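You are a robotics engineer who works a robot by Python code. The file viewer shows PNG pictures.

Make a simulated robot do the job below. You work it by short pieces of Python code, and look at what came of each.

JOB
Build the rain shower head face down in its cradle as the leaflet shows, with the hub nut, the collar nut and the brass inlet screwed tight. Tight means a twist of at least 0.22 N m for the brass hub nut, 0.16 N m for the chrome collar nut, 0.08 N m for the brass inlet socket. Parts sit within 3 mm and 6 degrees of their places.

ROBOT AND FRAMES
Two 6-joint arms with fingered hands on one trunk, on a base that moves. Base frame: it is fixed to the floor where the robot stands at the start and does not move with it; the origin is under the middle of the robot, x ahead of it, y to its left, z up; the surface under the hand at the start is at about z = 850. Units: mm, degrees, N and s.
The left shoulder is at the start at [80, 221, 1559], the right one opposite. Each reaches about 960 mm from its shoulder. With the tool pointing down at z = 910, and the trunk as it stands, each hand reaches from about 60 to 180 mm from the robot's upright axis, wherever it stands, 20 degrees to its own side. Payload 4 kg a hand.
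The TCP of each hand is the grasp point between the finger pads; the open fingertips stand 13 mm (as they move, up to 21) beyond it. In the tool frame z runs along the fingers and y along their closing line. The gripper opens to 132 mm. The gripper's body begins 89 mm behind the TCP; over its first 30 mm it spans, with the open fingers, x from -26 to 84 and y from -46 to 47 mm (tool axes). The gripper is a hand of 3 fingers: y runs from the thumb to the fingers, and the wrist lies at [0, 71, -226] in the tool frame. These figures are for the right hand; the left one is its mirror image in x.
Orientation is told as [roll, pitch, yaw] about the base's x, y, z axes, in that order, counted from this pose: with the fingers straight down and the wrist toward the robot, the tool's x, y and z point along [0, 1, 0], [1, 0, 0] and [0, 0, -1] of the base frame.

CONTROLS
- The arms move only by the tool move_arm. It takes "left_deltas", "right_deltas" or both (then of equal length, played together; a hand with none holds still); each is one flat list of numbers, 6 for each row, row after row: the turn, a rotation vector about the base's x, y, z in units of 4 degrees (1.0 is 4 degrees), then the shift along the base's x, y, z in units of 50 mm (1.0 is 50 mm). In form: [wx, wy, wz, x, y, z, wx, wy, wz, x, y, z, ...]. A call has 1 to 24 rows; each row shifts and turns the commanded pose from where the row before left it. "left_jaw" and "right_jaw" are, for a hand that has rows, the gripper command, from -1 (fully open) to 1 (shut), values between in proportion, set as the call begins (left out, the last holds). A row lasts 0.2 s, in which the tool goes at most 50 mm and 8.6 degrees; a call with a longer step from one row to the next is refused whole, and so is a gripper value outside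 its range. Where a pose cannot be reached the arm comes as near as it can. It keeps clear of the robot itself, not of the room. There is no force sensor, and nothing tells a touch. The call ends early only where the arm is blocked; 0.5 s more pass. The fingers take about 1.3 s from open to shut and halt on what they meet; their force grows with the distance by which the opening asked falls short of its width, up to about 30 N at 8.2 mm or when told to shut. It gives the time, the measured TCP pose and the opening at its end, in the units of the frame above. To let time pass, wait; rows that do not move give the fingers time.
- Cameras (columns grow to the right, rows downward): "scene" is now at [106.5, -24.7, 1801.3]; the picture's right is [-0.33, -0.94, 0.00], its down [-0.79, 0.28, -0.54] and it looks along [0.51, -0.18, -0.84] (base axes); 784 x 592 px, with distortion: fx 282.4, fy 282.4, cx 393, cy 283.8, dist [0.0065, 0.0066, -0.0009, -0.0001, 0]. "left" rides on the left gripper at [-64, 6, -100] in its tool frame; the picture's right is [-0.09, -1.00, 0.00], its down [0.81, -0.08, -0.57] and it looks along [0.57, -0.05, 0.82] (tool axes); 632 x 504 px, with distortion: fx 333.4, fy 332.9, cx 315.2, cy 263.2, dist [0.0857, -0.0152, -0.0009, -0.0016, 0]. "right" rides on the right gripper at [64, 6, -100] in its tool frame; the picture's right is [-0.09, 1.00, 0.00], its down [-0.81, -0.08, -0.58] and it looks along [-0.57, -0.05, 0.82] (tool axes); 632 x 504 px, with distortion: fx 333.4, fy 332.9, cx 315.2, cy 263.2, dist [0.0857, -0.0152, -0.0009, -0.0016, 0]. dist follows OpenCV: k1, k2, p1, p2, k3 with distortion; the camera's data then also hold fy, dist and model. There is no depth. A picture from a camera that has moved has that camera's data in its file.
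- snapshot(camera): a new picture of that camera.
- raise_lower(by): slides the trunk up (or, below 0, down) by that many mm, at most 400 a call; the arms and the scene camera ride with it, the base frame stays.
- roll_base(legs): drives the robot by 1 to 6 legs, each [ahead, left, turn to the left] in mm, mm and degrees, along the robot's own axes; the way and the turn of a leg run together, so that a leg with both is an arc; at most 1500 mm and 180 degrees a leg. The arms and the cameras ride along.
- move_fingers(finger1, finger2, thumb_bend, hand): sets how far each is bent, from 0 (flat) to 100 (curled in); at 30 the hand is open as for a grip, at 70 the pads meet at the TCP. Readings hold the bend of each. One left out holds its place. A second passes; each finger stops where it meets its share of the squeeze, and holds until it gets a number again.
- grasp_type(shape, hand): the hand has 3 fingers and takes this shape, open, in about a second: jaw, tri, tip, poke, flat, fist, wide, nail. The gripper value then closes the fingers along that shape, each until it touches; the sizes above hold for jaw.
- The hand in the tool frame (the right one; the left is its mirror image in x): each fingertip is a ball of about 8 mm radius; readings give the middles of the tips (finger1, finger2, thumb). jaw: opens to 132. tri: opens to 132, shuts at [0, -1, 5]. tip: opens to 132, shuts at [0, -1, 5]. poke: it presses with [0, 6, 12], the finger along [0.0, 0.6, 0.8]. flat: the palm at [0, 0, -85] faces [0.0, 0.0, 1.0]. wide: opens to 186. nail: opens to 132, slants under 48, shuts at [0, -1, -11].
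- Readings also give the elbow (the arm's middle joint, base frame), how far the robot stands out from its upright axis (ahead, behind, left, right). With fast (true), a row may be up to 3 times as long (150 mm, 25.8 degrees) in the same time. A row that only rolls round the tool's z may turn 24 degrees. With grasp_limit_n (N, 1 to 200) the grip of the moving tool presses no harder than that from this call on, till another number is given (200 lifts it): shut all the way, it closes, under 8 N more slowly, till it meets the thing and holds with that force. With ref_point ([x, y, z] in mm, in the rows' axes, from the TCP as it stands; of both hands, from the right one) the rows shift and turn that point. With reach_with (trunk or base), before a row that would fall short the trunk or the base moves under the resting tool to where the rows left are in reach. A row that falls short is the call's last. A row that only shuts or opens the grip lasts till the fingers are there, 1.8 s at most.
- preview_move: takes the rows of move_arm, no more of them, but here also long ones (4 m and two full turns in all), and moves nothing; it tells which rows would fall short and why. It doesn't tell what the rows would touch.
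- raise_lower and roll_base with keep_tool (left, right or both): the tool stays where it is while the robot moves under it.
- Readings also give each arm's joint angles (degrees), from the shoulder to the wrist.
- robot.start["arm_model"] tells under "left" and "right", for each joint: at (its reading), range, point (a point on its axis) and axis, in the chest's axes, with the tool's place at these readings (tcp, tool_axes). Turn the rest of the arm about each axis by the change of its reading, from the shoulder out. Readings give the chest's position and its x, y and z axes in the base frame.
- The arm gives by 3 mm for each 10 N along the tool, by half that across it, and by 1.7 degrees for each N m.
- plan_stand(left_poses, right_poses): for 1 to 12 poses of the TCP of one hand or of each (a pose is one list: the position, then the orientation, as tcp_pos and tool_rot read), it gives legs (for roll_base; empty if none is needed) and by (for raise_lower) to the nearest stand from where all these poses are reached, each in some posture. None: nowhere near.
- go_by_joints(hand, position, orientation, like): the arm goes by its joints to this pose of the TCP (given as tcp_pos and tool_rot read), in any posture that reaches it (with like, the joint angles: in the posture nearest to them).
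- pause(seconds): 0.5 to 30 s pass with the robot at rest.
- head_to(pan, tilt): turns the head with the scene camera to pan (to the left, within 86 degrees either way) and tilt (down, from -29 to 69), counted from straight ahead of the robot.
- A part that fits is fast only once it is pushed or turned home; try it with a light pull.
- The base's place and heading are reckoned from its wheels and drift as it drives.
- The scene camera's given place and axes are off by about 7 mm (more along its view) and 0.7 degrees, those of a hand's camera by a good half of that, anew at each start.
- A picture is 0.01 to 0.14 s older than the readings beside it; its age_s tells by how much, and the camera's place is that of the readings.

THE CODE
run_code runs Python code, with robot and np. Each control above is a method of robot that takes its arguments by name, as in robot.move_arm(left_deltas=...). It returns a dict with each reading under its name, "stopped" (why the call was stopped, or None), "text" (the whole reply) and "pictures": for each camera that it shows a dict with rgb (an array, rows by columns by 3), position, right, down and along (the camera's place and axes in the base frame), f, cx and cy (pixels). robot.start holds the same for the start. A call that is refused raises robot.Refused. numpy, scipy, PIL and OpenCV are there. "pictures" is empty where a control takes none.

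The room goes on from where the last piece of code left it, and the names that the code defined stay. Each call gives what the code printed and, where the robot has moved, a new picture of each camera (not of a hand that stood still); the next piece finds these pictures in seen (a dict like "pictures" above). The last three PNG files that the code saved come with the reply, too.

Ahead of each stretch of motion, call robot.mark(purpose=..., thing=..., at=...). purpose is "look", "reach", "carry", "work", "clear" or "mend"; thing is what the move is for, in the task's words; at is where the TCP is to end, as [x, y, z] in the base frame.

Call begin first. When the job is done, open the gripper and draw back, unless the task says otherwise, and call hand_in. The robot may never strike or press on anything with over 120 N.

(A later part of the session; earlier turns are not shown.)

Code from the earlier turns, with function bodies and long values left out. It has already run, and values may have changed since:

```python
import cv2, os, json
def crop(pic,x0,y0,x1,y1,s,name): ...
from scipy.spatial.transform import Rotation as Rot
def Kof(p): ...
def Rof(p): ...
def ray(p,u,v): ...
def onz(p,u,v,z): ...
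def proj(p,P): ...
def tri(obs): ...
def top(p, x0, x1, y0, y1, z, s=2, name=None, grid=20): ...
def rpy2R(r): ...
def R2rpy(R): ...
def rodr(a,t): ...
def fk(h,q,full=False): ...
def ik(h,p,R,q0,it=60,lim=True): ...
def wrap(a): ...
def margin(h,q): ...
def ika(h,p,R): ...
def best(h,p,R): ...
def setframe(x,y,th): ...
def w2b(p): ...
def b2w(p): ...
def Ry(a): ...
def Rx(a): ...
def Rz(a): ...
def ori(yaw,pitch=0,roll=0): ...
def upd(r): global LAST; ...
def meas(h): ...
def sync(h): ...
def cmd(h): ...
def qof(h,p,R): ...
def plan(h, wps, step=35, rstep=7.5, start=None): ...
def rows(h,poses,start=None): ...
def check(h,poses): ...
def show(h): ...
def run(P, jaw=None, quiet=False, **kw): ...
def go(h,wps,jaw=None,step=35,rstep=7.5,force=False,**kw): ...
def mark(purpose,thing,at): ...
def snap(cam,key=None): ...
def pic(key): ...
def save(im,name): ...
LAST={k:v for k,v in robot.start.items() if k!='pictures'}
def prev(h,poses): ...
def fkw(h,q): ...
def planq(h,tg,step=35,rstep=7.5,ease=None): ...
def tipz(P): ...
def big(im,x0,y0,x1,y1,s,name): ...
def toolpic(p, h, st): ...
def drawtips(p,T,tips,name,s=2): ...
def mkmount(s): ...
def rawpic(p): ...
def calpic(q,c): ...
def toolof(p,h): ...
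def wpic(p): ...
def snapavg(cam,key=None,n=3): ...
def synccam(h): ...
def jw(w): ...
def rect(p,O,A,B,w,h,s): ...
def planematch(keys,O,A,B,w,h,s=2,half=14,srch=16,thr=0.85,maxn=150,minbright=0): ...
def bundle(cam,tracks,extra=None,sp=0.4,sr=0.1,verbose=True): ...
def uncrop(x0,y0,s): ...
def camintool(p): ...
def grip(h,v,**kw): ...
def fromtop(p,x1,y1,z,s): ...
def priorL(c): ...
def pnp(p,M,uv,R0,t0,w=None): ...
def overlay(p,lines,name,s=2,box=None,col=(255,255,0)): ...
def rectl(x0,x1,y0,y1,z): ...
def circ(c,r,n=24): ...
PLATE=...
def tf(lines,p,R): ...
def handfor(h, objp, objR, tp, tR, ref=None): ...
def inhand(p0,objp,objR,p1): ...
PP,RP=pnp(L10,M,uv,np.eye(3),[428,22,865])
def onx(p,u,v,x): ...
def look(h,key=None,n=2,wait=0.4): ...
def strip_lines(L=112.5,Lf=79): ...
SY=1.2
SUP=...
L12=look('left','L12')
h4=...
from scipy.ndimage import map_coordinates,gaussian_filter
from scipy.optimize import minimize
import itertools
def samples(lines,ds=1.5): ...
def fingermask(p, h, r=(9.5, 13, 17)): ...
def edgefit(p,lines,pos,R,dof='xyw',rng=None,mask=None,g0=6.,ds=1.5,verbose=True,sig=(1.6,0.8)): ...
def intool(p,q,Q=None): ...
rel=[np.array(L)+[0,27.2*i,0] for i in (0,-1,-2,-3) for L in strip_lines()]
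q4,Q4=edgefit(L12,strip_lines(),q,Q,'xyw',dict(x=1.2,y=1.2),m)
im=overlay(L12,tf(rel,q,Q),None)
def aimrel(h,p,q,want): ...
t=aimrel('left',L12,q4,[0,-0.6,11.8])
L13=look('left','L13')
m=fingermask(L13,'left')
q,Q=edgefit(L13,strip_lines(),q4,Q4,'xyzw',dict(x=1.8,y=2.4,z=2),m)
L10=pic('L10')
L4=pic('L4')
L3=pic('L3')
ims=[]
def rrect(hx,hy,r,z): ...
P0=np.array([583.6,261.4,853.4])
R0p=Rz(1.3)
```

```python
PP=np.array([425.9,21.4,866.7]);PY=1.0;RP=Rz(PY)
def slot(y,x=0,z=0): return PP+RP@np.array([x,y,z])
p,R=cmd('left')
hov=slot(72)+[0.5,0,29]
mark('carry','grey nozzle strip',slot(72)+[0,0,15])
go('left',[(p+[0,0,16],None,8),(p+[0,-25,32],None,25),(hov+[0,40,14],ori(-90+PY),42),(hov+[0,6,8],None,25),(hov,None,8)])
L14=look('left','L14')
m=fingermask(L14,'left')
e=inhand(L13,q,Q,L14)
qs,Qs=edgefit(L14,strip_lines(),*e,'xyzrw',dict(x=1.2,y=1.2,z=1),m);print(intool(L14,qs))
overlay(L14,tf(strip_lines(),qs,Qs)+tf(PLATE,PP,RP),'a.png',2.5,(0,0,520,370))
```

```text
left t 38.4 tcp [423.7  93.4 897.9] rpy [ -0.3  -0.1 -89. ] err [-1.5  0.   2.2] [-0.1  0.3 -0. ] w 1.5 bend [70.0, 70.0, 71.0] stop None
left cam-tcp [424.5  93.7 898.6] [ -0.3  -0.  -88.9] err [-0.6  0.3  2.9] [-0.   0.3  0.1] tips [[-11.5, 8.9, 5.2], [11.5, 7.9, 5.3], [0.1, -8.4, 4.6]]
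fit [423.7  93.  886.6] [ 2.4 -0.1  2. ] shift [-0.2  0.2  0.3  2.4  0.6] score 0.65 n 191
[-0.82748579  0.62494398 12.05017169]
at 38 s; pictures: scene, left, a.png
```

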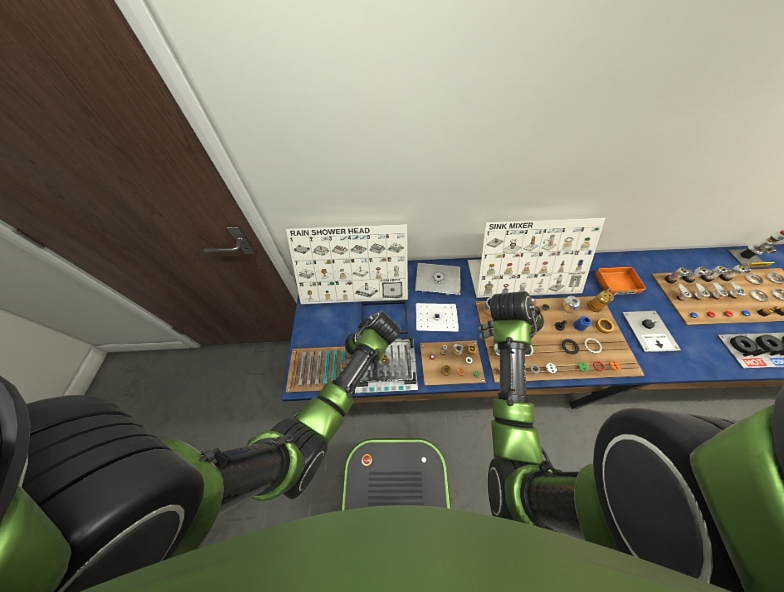

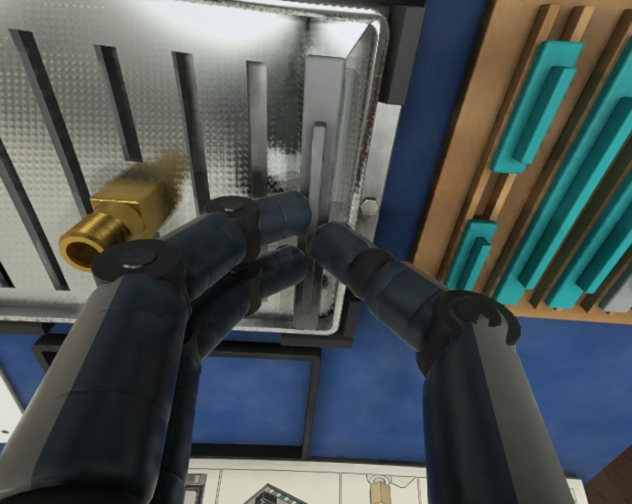

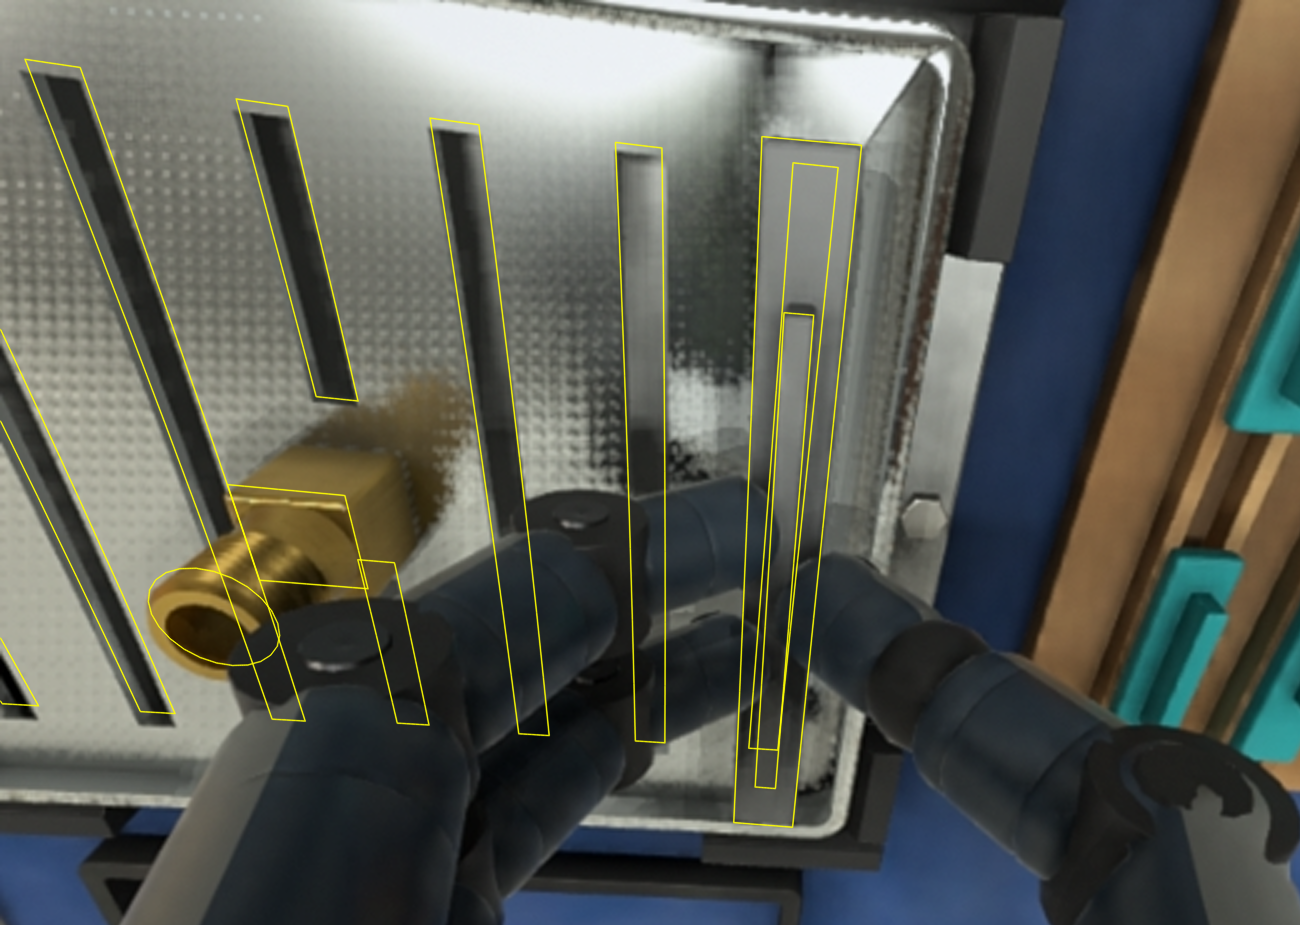

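```python
def polymask(p,lines,m,grow=4):
    m=m.copy()
    for L in lines:
        P,_=samples([L],4);uv=proj(p,P);uv=uv[(np.abs(uv)<3000).all(1)]
        if len(uv)>2:
            h=cv2.convexHull(np.round(uv).astype(np.int32));cv2.fillConvexPoly(m,h,1);cv2.polylines(m,[h],True,1,grow*2)
    return m
SLOTS={y:PLATE[i] for i,y in enumerate((-72,-48,-24,24,48,72))};SLOTS['n']=PLATE[6];SLOTS['f']=PLATE[7]
POST=[circ((0,0,42.3),7.3),circ((0,0,42.3),5),np.array([[-7.8,-7.8,20],[-7.8,7.8,20]])]
def postmask(p,m,P,R): return polymask(p,[np.vstack(tf([rectl(-7.8,7.8,-7.8,7.8,0),circ((0,0,42.3),7.3)],P,R))],m,2)
def fitplate(p,h,free,held=None,dof='xyzw',extra=[]):
    m=fingermask(p,h)
    if held: m=polymask(p,held,m)
    return edgefit(p,[SLOTS[k] for k in free]+POST+extra,PP,RP,dof,dict(x=2.4,y=2.4,z=2),m)
pl_,Rl_=fitplate(L14,'left',[-72,-48,-24,24,48,'n','f'],tf(strip_lines(),qs,Qs))
tgt=pl_+Rl_@[0,72,0]
print('noz',(qs+Qs@[0,0,-7]-tgt).round(2),'yaw diff',Rot.from_matrix(Qs@Rl_.T).as_euler('xyz',degrees=True).round(2))
overlay(L14,tf(strip_lines(),qs,Qs)+tf(PLATE,pl_,Rl_),'a.png',2.5,(0,0,420,350))
```

```text
fit [426.8  22.5 869.6] [0. 0. 1.] shift [ 0.9  1.1  2.9 -0. ] score 0.75 n 472
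noz [-1.92 -1.15 10.  ] yaw diff [ 2.37 -0.1   1.05]
at 38 s; pictures: a.png
```

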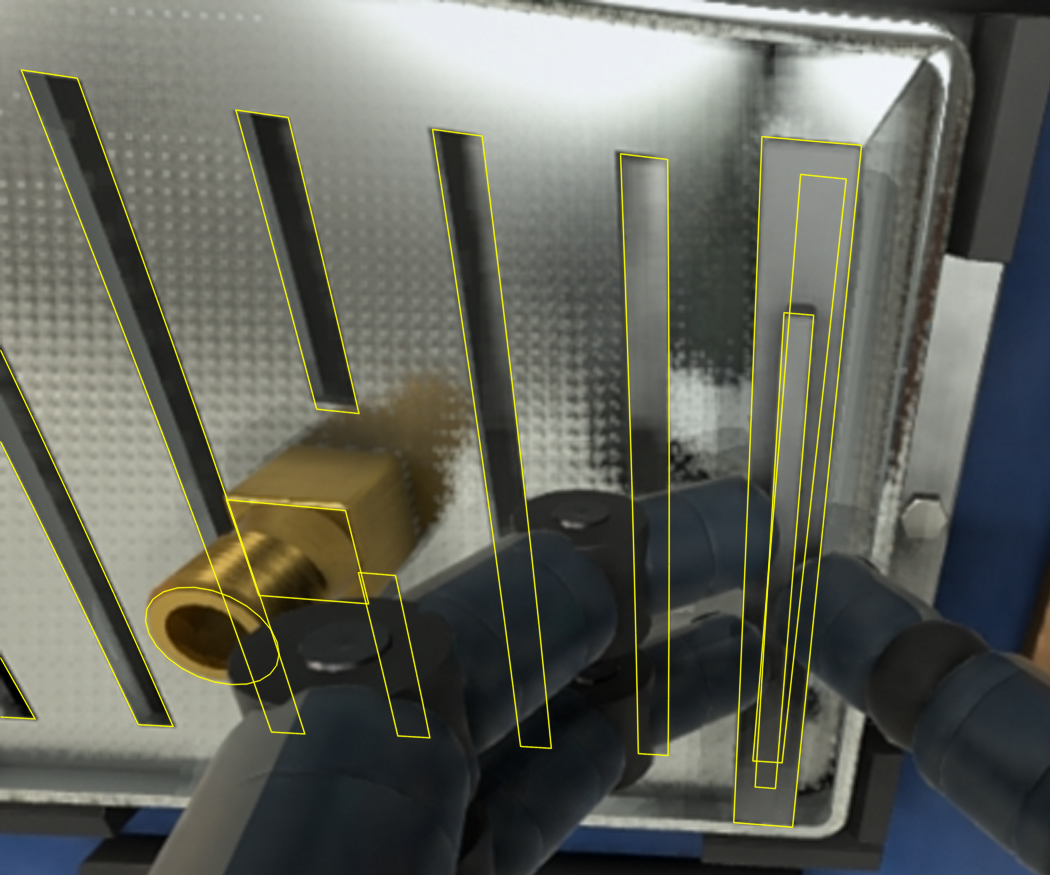

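```python
def lower(h,p,qs,Qs,tgt,Rt,dz,first=4,step=3.5,nz=-7):
    pc,Rc=cmd(h);d=tgt-(qs+Qs@[0,0,nz]);dy=Rot.from_matrix(Rt@Qs.T).as_euler('xyz',degrees=True)[2]
    R=Rz(dy)@Rc;a=pc+[d[0],d[1],-first]
    return go(h,[(a,R,3),(a+[0,0,first-dz],None,step)])
lower('left',L14,qs,Qs,tgt,Rl_,13.5)
L15=look('left','L15')
m=fingermask(L15,'left')
qs,Qs=edgefit(L15,strip_lines(),*inhand(L14,qs,Qs,L15),'xyzrw',dict(x=1.2,y=1.2,z=1),m);print(intool(L15,qs))
pl_,Rl_=fitplate(L15,'left',[-72,-48,-24,24,48,'n','f'],tf(strip_lines(),qs,Qs))
tgt=pl_+Rl_@[0,72,0]
print('body',(qs-tgt).round(2),'yaw diff',Rot.from_matrix(Qs@Rl_.T).as_euler('xyz',degrees=True).round(2))
overlay(L15,tf(strip_lines(),qs,Qs)+tf(PLATE,pl_,Rl_),'a.png',2.5,(0,0,420,350))
```

```text
left t 40.2 tcp [427.1  95.1 886.9] rpy [ -0.3  -0.1 -90. ] err [0.  0.6 4.7] [-0.1  0.3  0.1] w 1.5 bend [70.0, 70.0, 71.0] stop None
left cam-tcp [426.6  94.8 884.5] [ -0.4  -0.1 -90.1] err [-0.4  0.3  2.3] [-0.1  0.4 -0. ] tips [[-11.5, 8.9, 5.2], [11.5, 7.9, 5.3], [0.1, -8.4, 4.6]]
fit [425.6  94.2 872. ] [ 2.6 -0.   1.5] shift [-0.1  0.  -0.4  0.3  0.6] score 0.67 n 190
[-0.92826719  0.60704351 12.45260049]
fit [426.5  22.5 867.8] [0. 0. 1.] shift [ 0.6  1.1  1.1 -0. ] score 0.73 n 390
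body [ 0.34 -0.28  4.19] yaw diff [2.6  0.02 0.56]
at 40 s; pictures: scene, left, a.png
```

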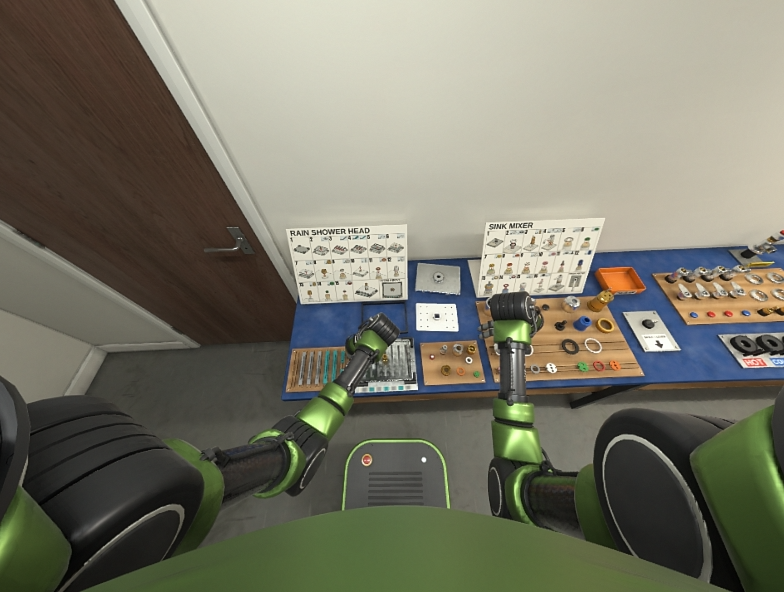

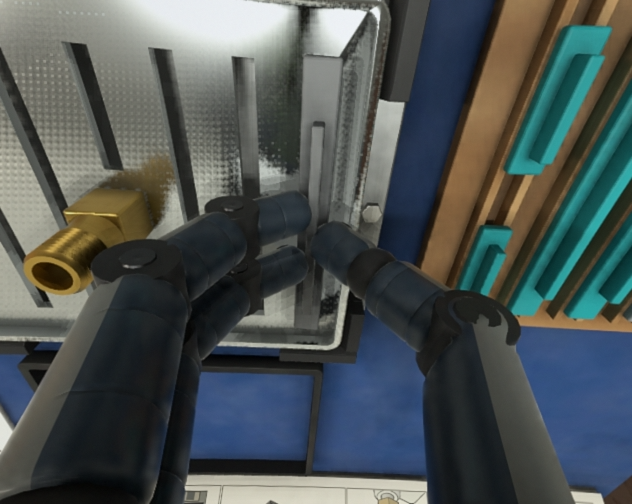

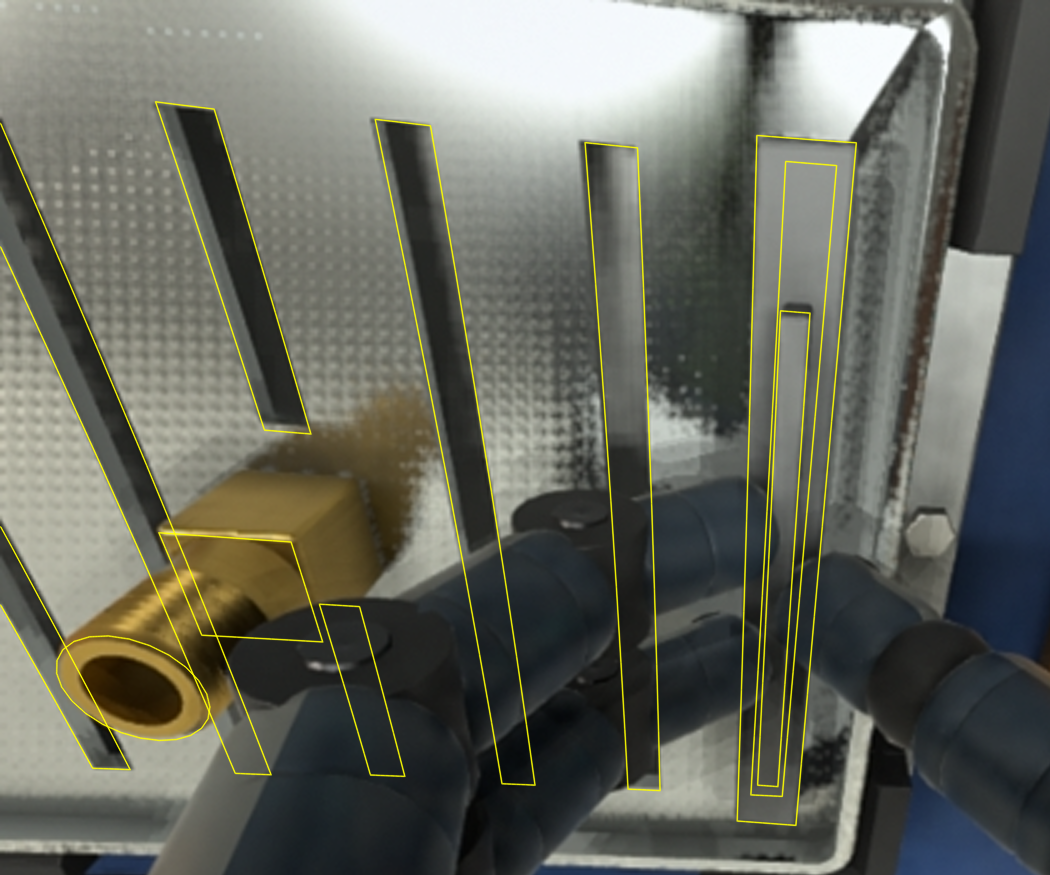

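```python
def stripstate(p,e,y,free,x=0,lines=None,h='left',extra=[]):
    lines=lines or strip_lines()
    m=fingermask(p,h)
    qs,Qs=edgefit(p,lines,*e,'xyzrw',dict(x=1.2,y=1.2,z=1),m,verbose=False)
    pl,Rl=fitplate(p,h,free,tf(lines,qs,Qs),extra=extra)
    tgt=pl+Rl@[x,y,0]
    print('in tool',intool(p,qs).round(1),'body - slot',(qs-tgt).round(2),'rpy diff',Rot.from_matrix(Qs@Rl.T).as_euler('xyz',degrees=True).round(1))
    overlay(p,tf(lines,qs,Qs)+tf(PLATE,pl,Rl),'a.png',2,(60,0,560,350))
    return qs,Qs,tgt,Rl
mark('work','grey nozzle strip',slot(72)+[0,0,14])
p,R=cmd('left');go('left',[(p+[0,0,-3],None,2)])
L16=look('left','L16')
qs,Qs,tgt,Rl_=stripstate(L16,inhand(L15,qs,Qs,L16),72,[-72,-48,-24,24,48,'n','f'])
```

```text
left t 40.8 tcp [426.1  95.5 884.7] rpy [ -0.3  -0.1 -90. ] err [-1.   1.   5.5] [-0.1  0.3  0.1] w 1.5 bend [70.0, 70.0, 71.0] stop None
left cam-tcp [426.6  94.9 883.3] [ -0.3  -0.  -90. ] err [-0.4  0.4  4.1] [-0.   0.3  0. ] tips [[-11.5, 8.9, 5.2], [11.5, 7.9, 5.3], [-0.5, -8.1, 4.0]]
fit [426.5  22.4 867.1] [0. 0. 1.] shift [ 0.6  1.   0.4 -0. ] score 0.72 n 382
in tool [-0.9  0.6 12.4] body - slot [ 0.33 -0.1   3.81] rpy diff [ 2.6 -0.1  0.6]
at 41 s; pictures: scene, a.png
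```

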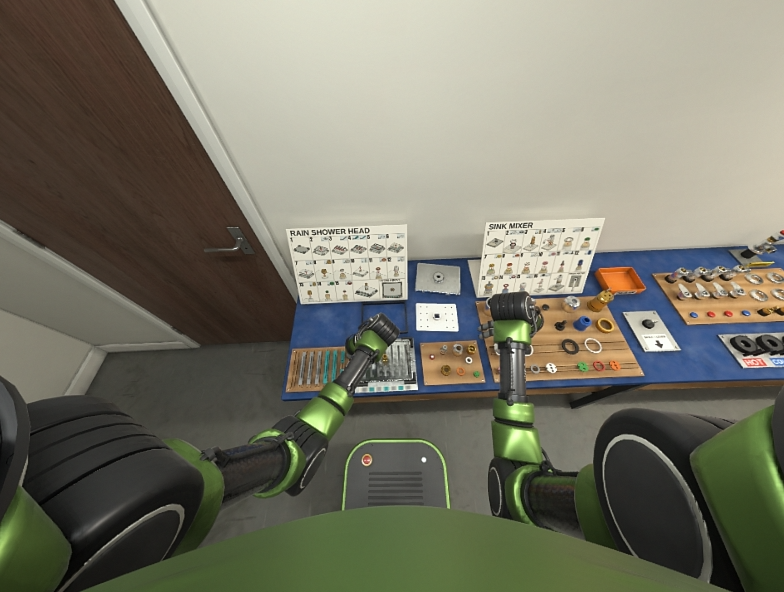

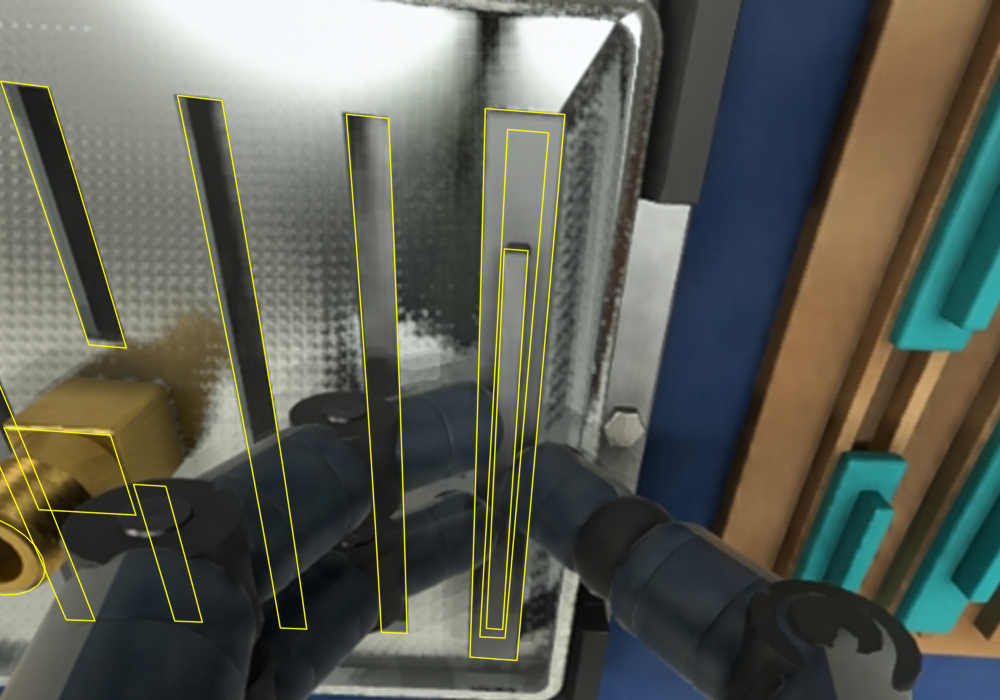

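```python
def release(h,w,up=2.5,n=2):
    p,R=cmd(h);run({h:[(p+[0,0,up*(i+1)/n],R) for i in range(n)]},{h:jw(w)},quiet=True)
mark('clear','grey nozzle strip',slot(72)+[0,0,45])
release('left',10,3.5)
p,R=cmd('left');go('left',[(p+[0,0,10],None,10),(p+[-8,14,28],None,20)],quiet=True)
L17=look('left','L17')
qs,Qs,tgt,Rl_=stripstate(L17,(slot(72,0,3.5),RP),72,[-72,-48,-24,24,48,'n','f'])
```

```text
left cam-tcp [418.9 111.7 912.1] [ -0.4   0.  -90.1] err [-0.2  3.2  1.4] [ 0.   0.4 -0. ] tips [[-12.6, 13.5, 5.2], [11.7, 13.0, 4.9], [-0.5, -13.4, 4.2]]
fit [427.2  23.  867.7] [0.  0.  1.2] shift [1.3 1.6 1.  0.2] score 0.76 n 427
in tool [ 7.7 17.2 46.8] body - slot [ 0.53 -0.44 -2.37] rpy diff [1.6 0.  1.2]
at 43 s; pictures: scene, left, a.png
```

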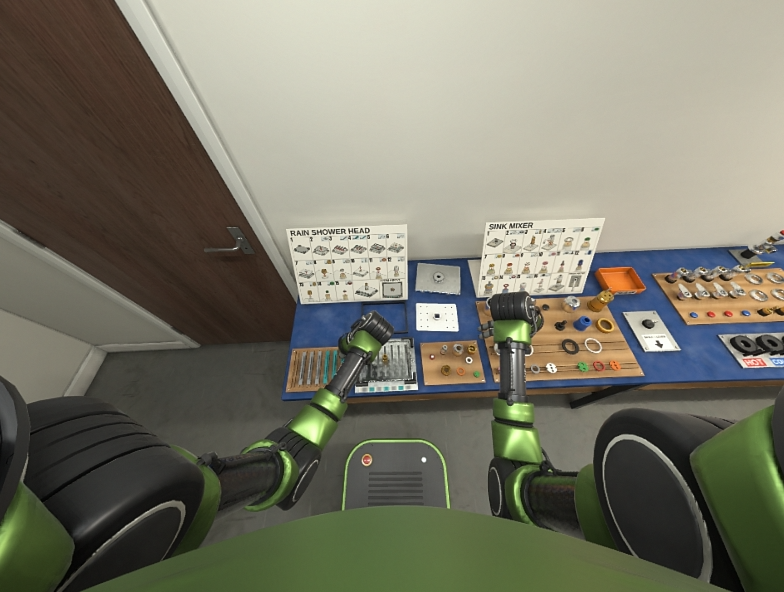

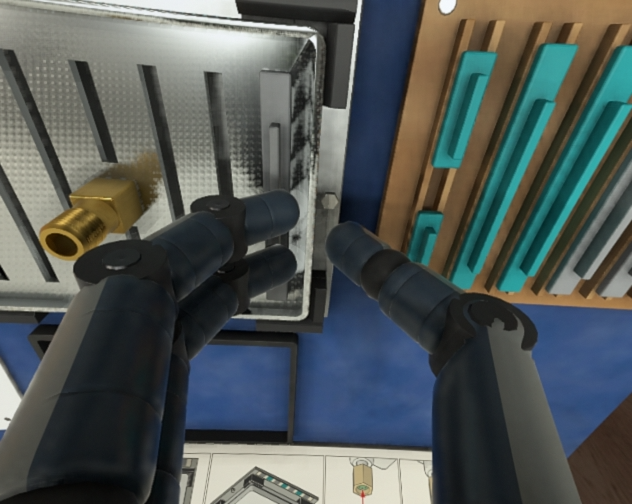

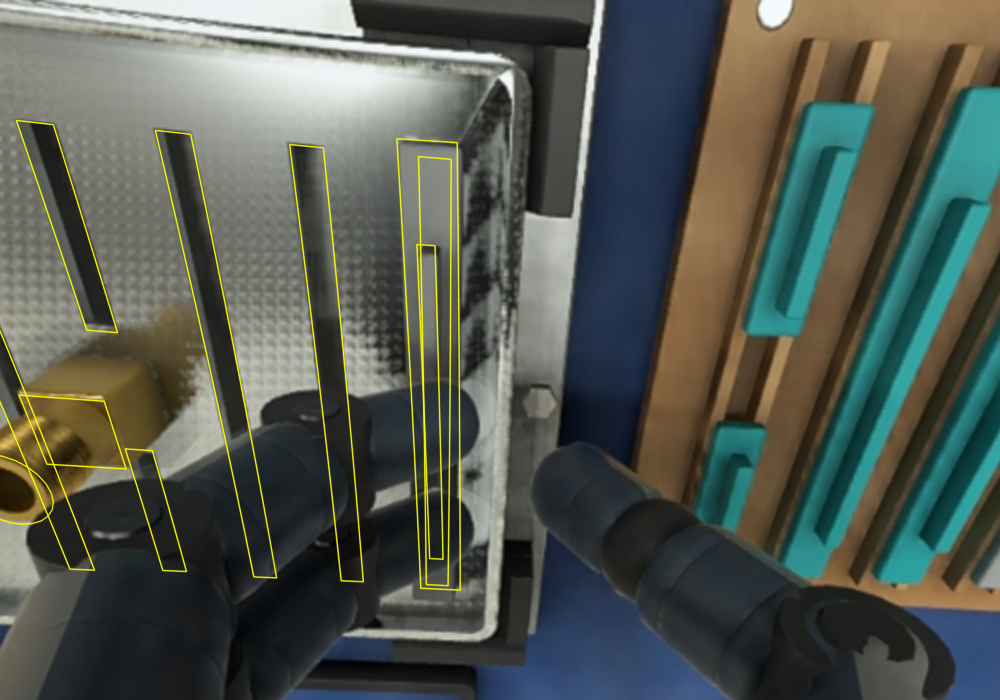

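```python
h5='''
def pickstrip(name,thing,via=[],xg=0,yaw=-90,lines=None,nb=[],w=11):
    lines=lines or strip_lines();c0=SUP[name];Rs=Rz(SY)
    g=c0+Rs@[xg,0,12];mark('reach',thing,g)
    go('left',via+[(g+[0,-8,30],ori(yaw+SY),40),(g+[0,0,14],None,9)],jaw=jw(w),quiet=True)
    p=look('left','Lpre'+name);m=fingermask(p,'left')
    rel=lines+sum([[np.array(L)+(SUP[k]-c0)@Rs for L in (strip_lines() if k[0]!='S' else strip_lines(42,29.5))] for k in nb],[])
    q,Q=edgefit(p,rel,c0,Rs,'xyzw',dict(x=2.4,y=3.6,z=2),m)
    q,Q=edgefit(p,lines,q,Q,'xyw',dict(x=1.2,y=0.6),m)
    overlay(p,tf(rel,q,Q),'pre.png',1.5,(60,0,560,350))
    assert np.abs(q-c0).max()<5,'fit far off'
    t=aimrel('left',p,q+Q@[xg,0,0],[0,0.3,11.8])
    go('left',[(t,None,7)],quiet=True)
    run({'left':[cmd('left')]},{'left':1},grasp_limit_n=8,quiet=True)
    p=look('left','Lgrip'+name);m=fingermask(p,'left')
    q,Q=edgefit(p,lines,q,Q,'xyzw',dict(x=1.8,y=2.4,z=1),m);print('in tool',intool(p,q).round(1),'opening',LAST['left_gripper_width'])
    assert 0.6<LAST['left_gripper_width']<5,'not on the fin'
    return p,q,Q
def carrystrip(G,thing,y,free,x=0,via=[],yaw=-90,lines=None,side=1,extra=[],lift=[0,-25,32]):
    p0,q,Q=G;it=intool(p0,q);R1=ori(yaw+PY)
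    hov=slot(y,x,18.5)-R1@it
    mark('carry',thing,hov-[0,0,15]);p,R=cmd('left')
    go('left',[(p+[0,0,16],None,8),(p+lift,None,25)]+via+[(hov+[0,4*side,12],R1,35),(hov,None,7)],quiet=True)
    p=look('left','Lhov')
    return (p,)+stripstate(p,inhand(p0,q,Q,p),y,free,x,lines,extra=extra)
def seatstrip(H,y,free,x=0,lines=None,extra=[]):
    p0,qs,Qs,tgt,Rl=H
    lower('left',p0,qs,Qs,tgt,Rl,(qs-tgt)[2]-2.0)
    p=look('left','Lseat')
    return (p,)+stripstate(p,inhand(p0,qs,Qs,p),y,free,x,lines,extra=extra)
'''
exec(h5)
PP=np.array([426.4,22.2,867.3])
G=pickstrip('G3','grey nozzle strip',nb=['G2','G1'])
free=[-48,-24,24,48,'n','f']
H=carrystrip(G,'grey nozzle strip',-72,free,via=[([420,70,939],ori(-97),42),([426,0,939],ori(-97),35)])
```

```text
left cam-tcp [405.5 306.5 895. ] [ -0.3  -0.  -89. ] err [-3.7  2.4  3. ] [-0.   0.3 -0.2] tips [[-12.6, 13.5, 5.2], [11.7, 13.0, 4.9], [0.1, -15.1, 4.2]]
fit [410.  303.1 868.1] [0.  0.  1.3] shift [ 0.8 -1.   2.1  0.1] score 0.68 n 465
fit [410.  303.1 868.1] [0.  0.  1.5] shift [0.  0.  0.2] score 0.64 n 229
left cam-tcp [411.4 302.8 880.6] [ -0.2   0.  -89.1] err [-2.4  1.8  3.8] [ 0.   0.2 -0.3] tips [[-11.8, 8.6, 4.8], [11.9, 7.8, 4.6], [0.2, -9.6, 2.9]]
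fit [410.2 302.5 868. ] [0.  0.  1.2] shift [ 0.1 -0.7 -0.1 -0.3] score 0.63 n 202
in tool [-1.2  0.3 12.7] opening 1.1
left cam-tcp [427.1 -46.8 900.4] [ -0.2  -0.1 -89.2] err [-1.7  2.7  2. ] [-0.1  0.2 -0.2] tips [[-11.8, 8.6, 4.8], [12.2, 7.4, 4.0], [-0.2, -8.9, 4.0]]
fit [425.6  22.7 868.1] [0.  0.  1.3] shift [-0.8  0.5  0.8  0.3] score 0.69 n 587
in tool [-1.   0.2 12.4] body - slot [-1.14  2.29 19.93] rpy diff [ 3.1 -0.  -0.5]
at 51 s; pictures: scene, left, pre.png, a.png
```

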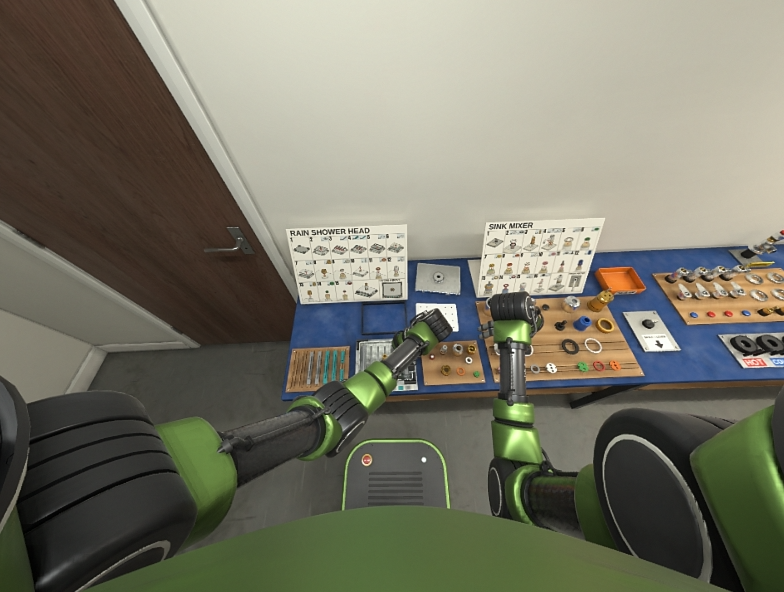

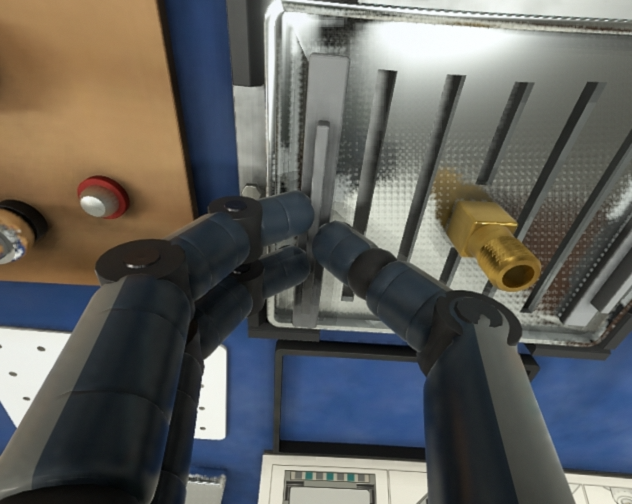

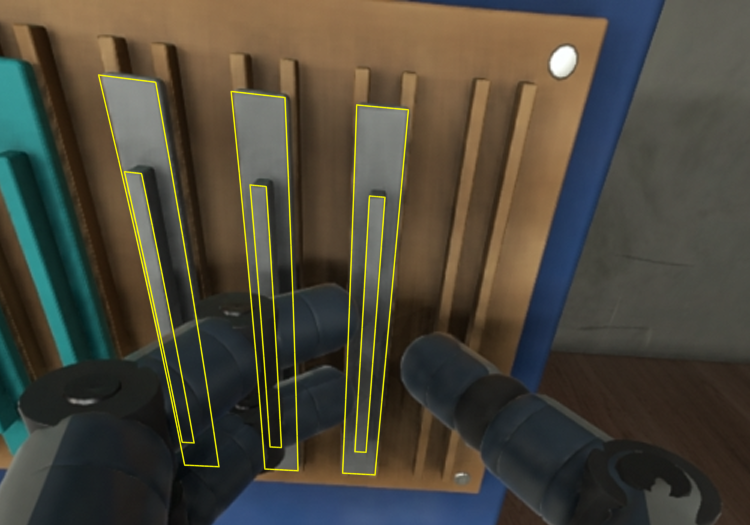

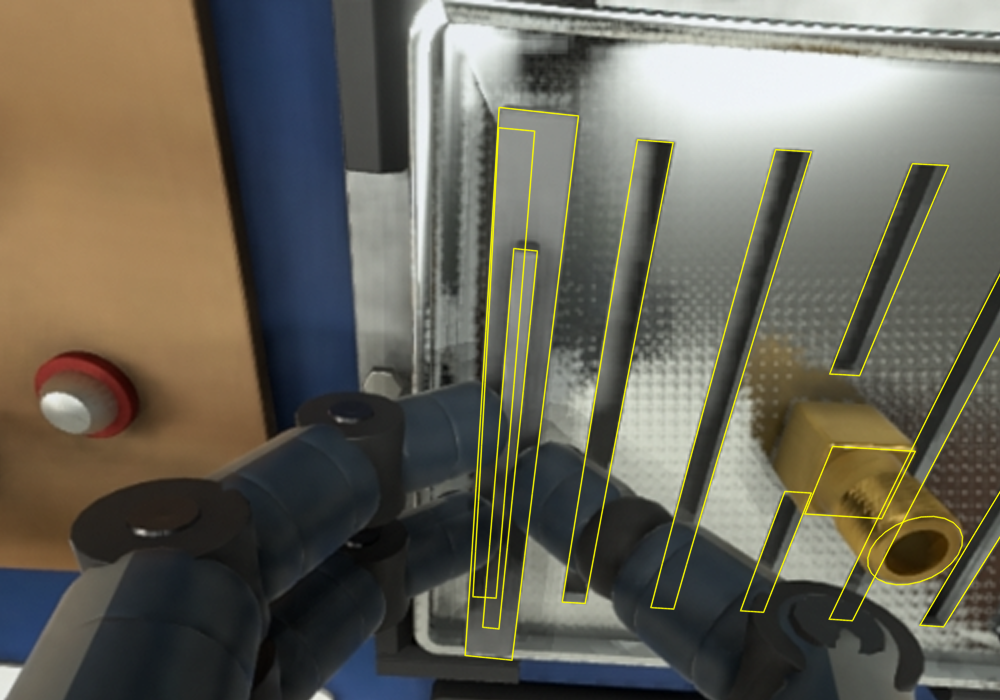

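```python
Z=seatstrip(H,-72,free)
```

```text
left t 52.5 tcp [428.1 -51.8 888.9] rpy [  0.1  -0.2 -88.7] err [-1.9  0.4  8.4] [-0.2 -0.1 -0.2] w 1.5 bend [70.0, 71.0, 69.0] stop None
left cam-tcp [427.8 -52.4 887.9] [  0.   -0.1 -88.8] err [-2.1 -0.3  7.4] [-0.1 -0.  -0.3] tips [[-12.5, 6.4, 4.8], [12.2, 7.4, 4.0], [-0.2, -8.9, 4.0]]
fit [425.4  22.5 867.6] [0.  0.  1.4] shift [-1.   0.3  0.3  0.4] score 0.66 n 534
in tool [-1.1 -0.4 12.5] body - slot [-0.4  -2.59  7.8 ] rpy diff [ 4.8 -0.2  0.2]
at 52 s; pictures: scene, left, a.png
```

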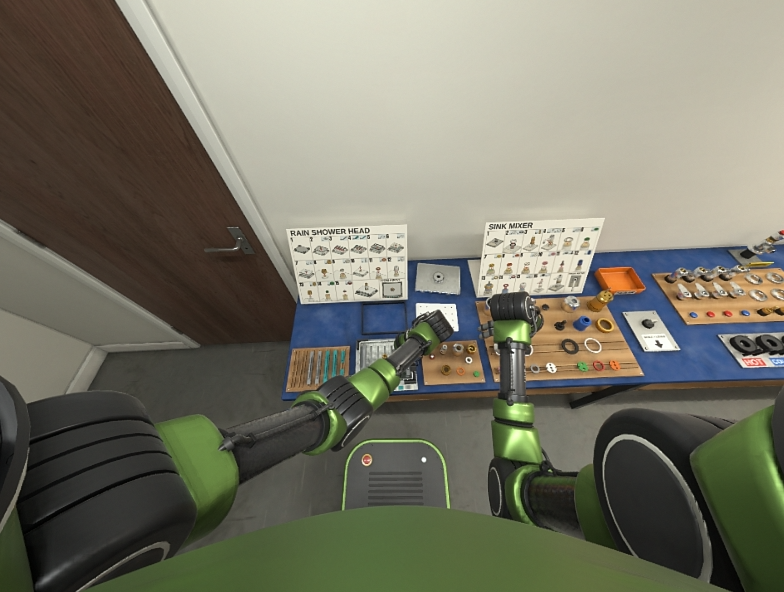

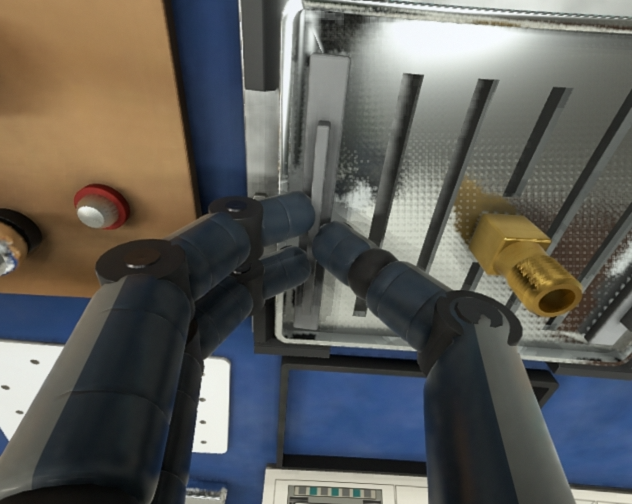

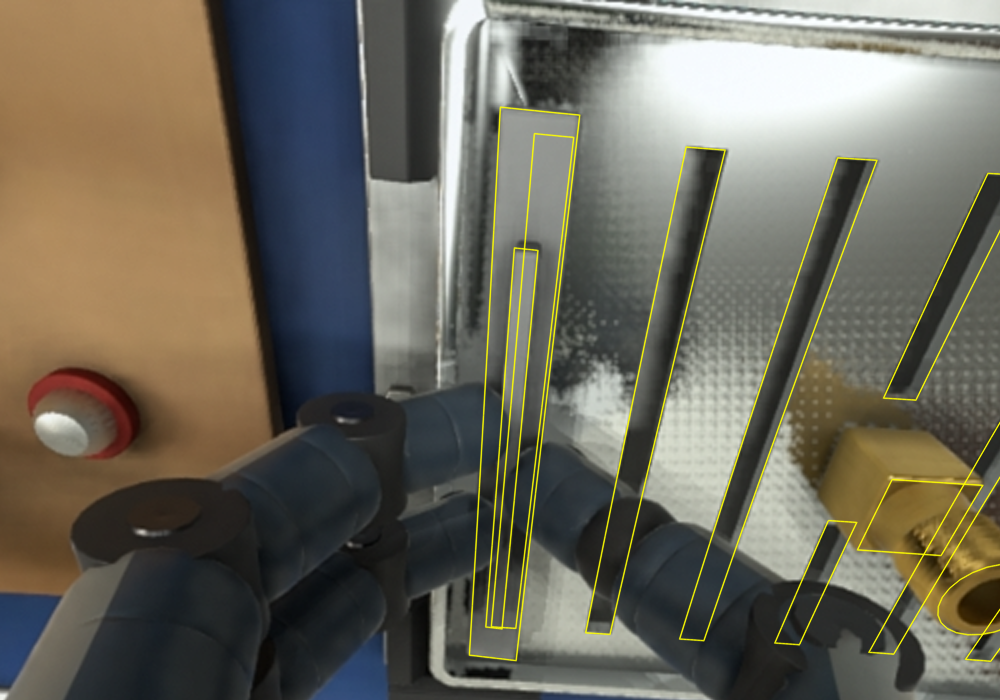

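```python
mark('mend','grey nozzle strip',slot(-72)+[0,0,15])
p,R=cmd('left');go('left',[(p+[0,0,6],None,6),(p+[0.5,2.0,7.5],None,3)])
La=look('left',None,wait=0)
for i in range(2):
    upd(robot.pause(seconds=0.6));show('left');Lb=look('left','Lhov',wait=0)
H=(Lb,)+stripstate(Lb,inhand(Z[0],Z[1],Z[2],Lb),-72,free)
```

```text
left t 53.4 tcp [428.5 -49.  891.5] rpy [ -0.3  -0.1 -88.8] err [-2.   1.1  3.5] [-0.1  0.3 -0.3] w 1.3 bend [70.0, 70.0, 72.0] stop None
left cam-tcp [427.4 -48.4 888.9] [ -0.2  -0.2 -88.7] err [-3.1  1.7  0.8] [-0.2  0.2 -0.2] tips [[-12.5, 6.4, 4.8], [12.2, 7.4, 4.0], [-0.5, -9.5, 2.8]]
left t 54.0 tcp [430.3 -49.2 891.5] rpy [ -0.3  -0.1 -88.8] err [-0.2  1.   3.5] [-0.1  0.3 -0.3] w 1.3 bend [70.0, 70.0, 72.0] stop None
left cam-tcp [429.3 -49.4 888.9] [ -0.2  -0.2 -88.9] err [-1.1  0.7  0.9] [-0.2  0.2 -0.4] tips [[-12.5, 6.4, 4.8], [12.2, 7.4, 4.0], [-0.5, -9.5, 2.8]]
left t 54.6 tcp [430.1 -49.2 891.4] rpy [ -0.3  -0.1 -88.8] err [-0.3  1.   3.4] [-0.1  0.3 -0.3] w 1.3 bend [70.0, 70.0, 72.0] stop None
left cam-tcp [429.3 -49.4 888.8] [ -0.2  -0.2 -88.9] err [-1.2  0.8  0.8] [-0.2  0.2 -0.4] tips [[-12.5, 6.4, 4.8], [12.2, 7.4, 4.0], [-0.5, -9.5, 2.8]]
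fit [426.5  22.1 867.1] [0.  0.  1.2] shift [ 0.1 -0.1 -0.2  0.2] score 0.68 n 545
in tool [-1.2  0.1 11. ] body - slot [ 0.09  0.36 10.73] rpy diff [ 4.7 -0.   0.1]
at 55 s; pictures: scene, a.png
```

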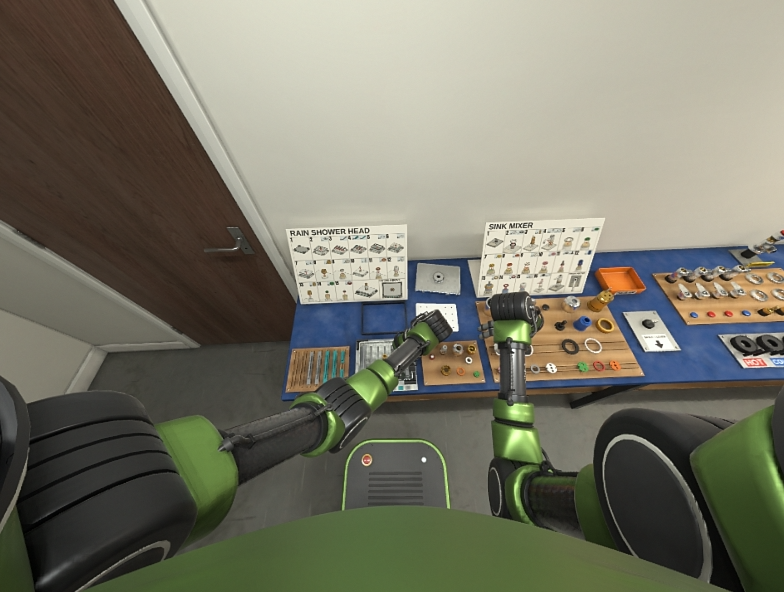

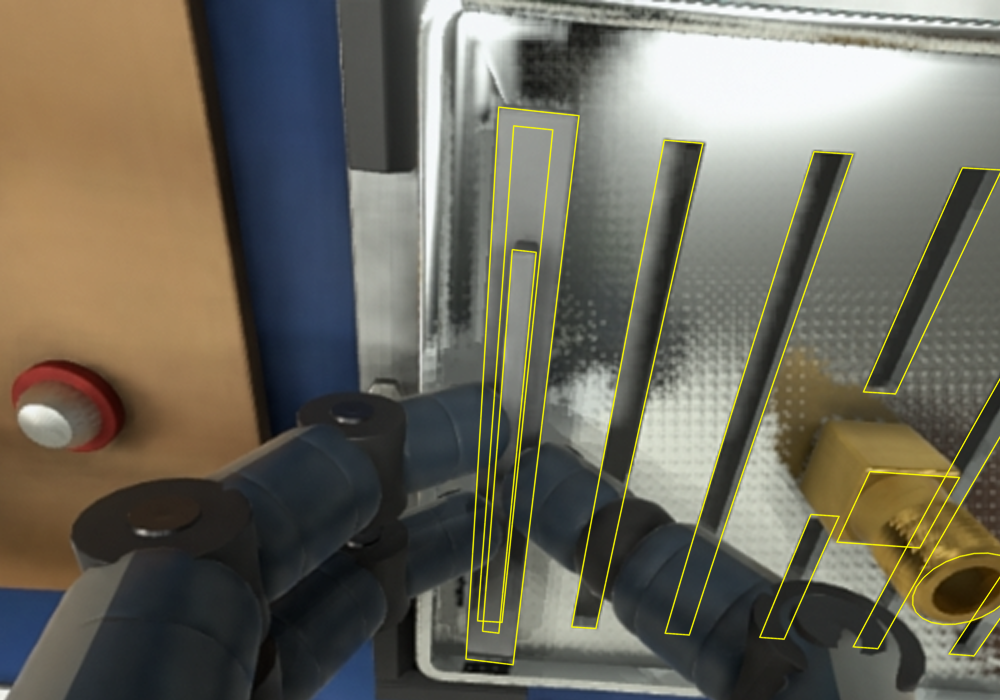

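```python
h6='''
def look(h,key=None,n=2,wait=0.6):
    if wait: upd(robot.pause(seconds=wait))
    q=snapavg(h,key,n);p,R=q['tool'];pc,Rc=cmd(h)
    print(h,'cam-tcp',p.round(1),R2rpy(R).round(1),'err',(p-pc).round(1),np.degrees(Rot.from_matrix(R@Rc.T).as_rotvec()).round(1),'tips',LAST[h+'_fingertips'])
    return q
'''
exec(h6)
mark('carry','grey nozzle strip',slot(-72)+[0,0,15])
Z=seatstrip(H,-72,free)
```

```text
left t 55.7 tcp [428.8 -51.  884.3] rpy [ -0.2  -0.2 -88.8] err [-1.5  0.1  5. ] [-0.2  0.2 -0.2] w 2.2 bend [71.0, 71.0, 69.0] stop None
left cam-tcp [429.1 -52.5 883.4] [ -0.   -0.3 -88.8] err [-1.3 -1.4  4.1] [-0.3  0.  -0.2] tips [[-12.0, 6.2, 4.1], [11.7, 6.5, 4.4], [-0.5, -9.5, 2.8]]
fit [425.7  20.5 867.8] [0.  0.  1.5] shift [-0.7 -1.7  0.5  0.5] score 0.65 n 512
in tool [-1.1 -0.9 12.2] body - slot [ 0.43 -0.23  3.48] rpy diff [ 4.4 -0.2 -0.2]
at 56 s; pictures: scene, left, a.png
```

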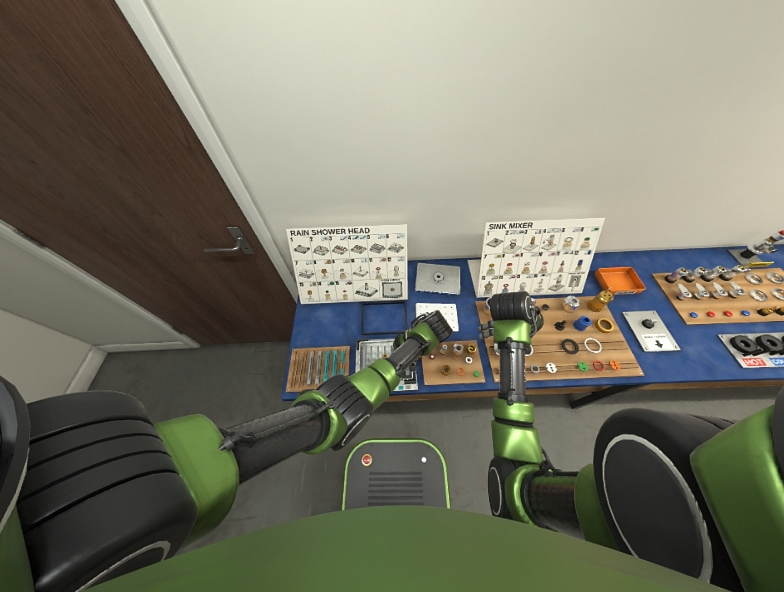

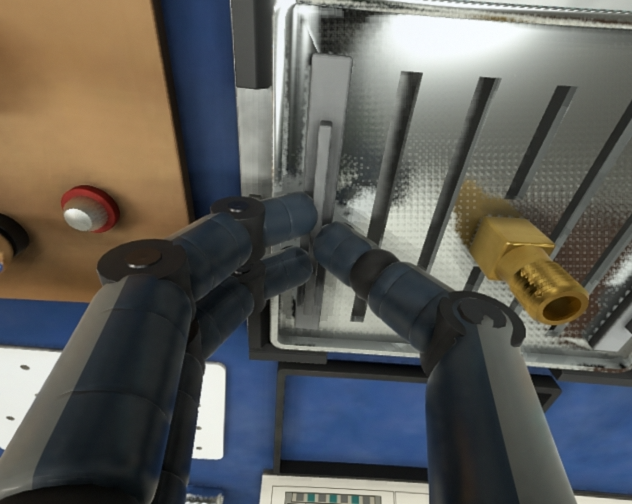

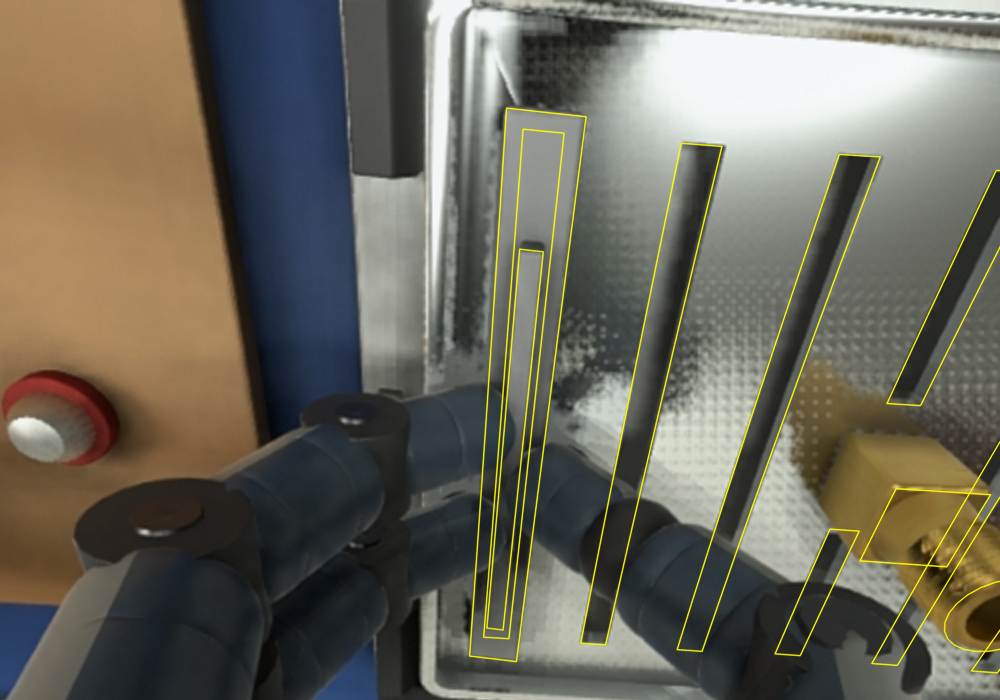

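```python
mark('clear','grey nozzle strip',slot(-72)+[0,0,55])
release('left',10,4)
p,R=cmd('left')
G=pickstrip('G2','grey nozzle strip',via=[(p+[0,0,12],None,12),([424,-30,930],ori(-95),30),([420,50,932],ori(-97),42)],xg=-23,nb=['G1','T2'])
free=[-48,24,48,'n','f']
H=carrystrip(G,'grey nozzle strip',-24,free,via=[([400,70,939],ori(-98),42),([403,10,939],ori(-98),30),([404,-2,920],ori(-92),20)],side=-0.5)
```

```text
left cam-tcp [384.4 278.9 891.9] [ -0.3   0.1 -89. ] err [-2.4  2.4 -0.1] [ 0.1  0.3 -0.2] tips [[-12.9, 14.0, 4.7], [12.3, 13.6, 5.4], [0.0, -15.0, 2.9]]
fit [409.7 276.8 866.6] [0.  0.  1.1] shift [-0.1 -0.1  0.6 -0.1] score 0.66 n 371
fit [409.8 276.8 866.6] [0.  0.  1.1] shift [ 0.1 -0.   0.1] score 0.62 n 251
left cam-tcp [387.  275.7 881.2] [ -0.2  -0.1 -89. ] err [-2.3  1.5  2.7] [-0.1  0.2 -0.2] tips [[-11.9, 6.8, 4.2], [12.2, 7.2, 5.4], [-0.7, -7.3, 4.2]]
fit [409.4 275.1 870.8] [0.  0.  1.2] shift [-0.4 -1.7  4.2  0.1] score 0.63 n 183
in tool [22.4  0.9 10.3] opening 0.7
left cam-tcp [402.7  -0.9 898.6] [ -0.3   0.1 -88.9] err [-1.7  0.4  2.5] [0.1 0.3 0.1] tips [[-11.9, 6.8, 4.2], [12.2, 7.2, 5.4], [-0.7, -7.3, 4.2]]
fit [426.4  21.  867.7] [0.  0.  0.9] shift [ 0.  -1.2  0.4 -0.1] score 0.73 n 281
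in tool [22.9  0.8 11.7] body - slot [-1.33  1.78 19.11] rpy diff [4.4 0.1 0.2]
at 68 s; pictures: scene, left, pre.png, a.png
```

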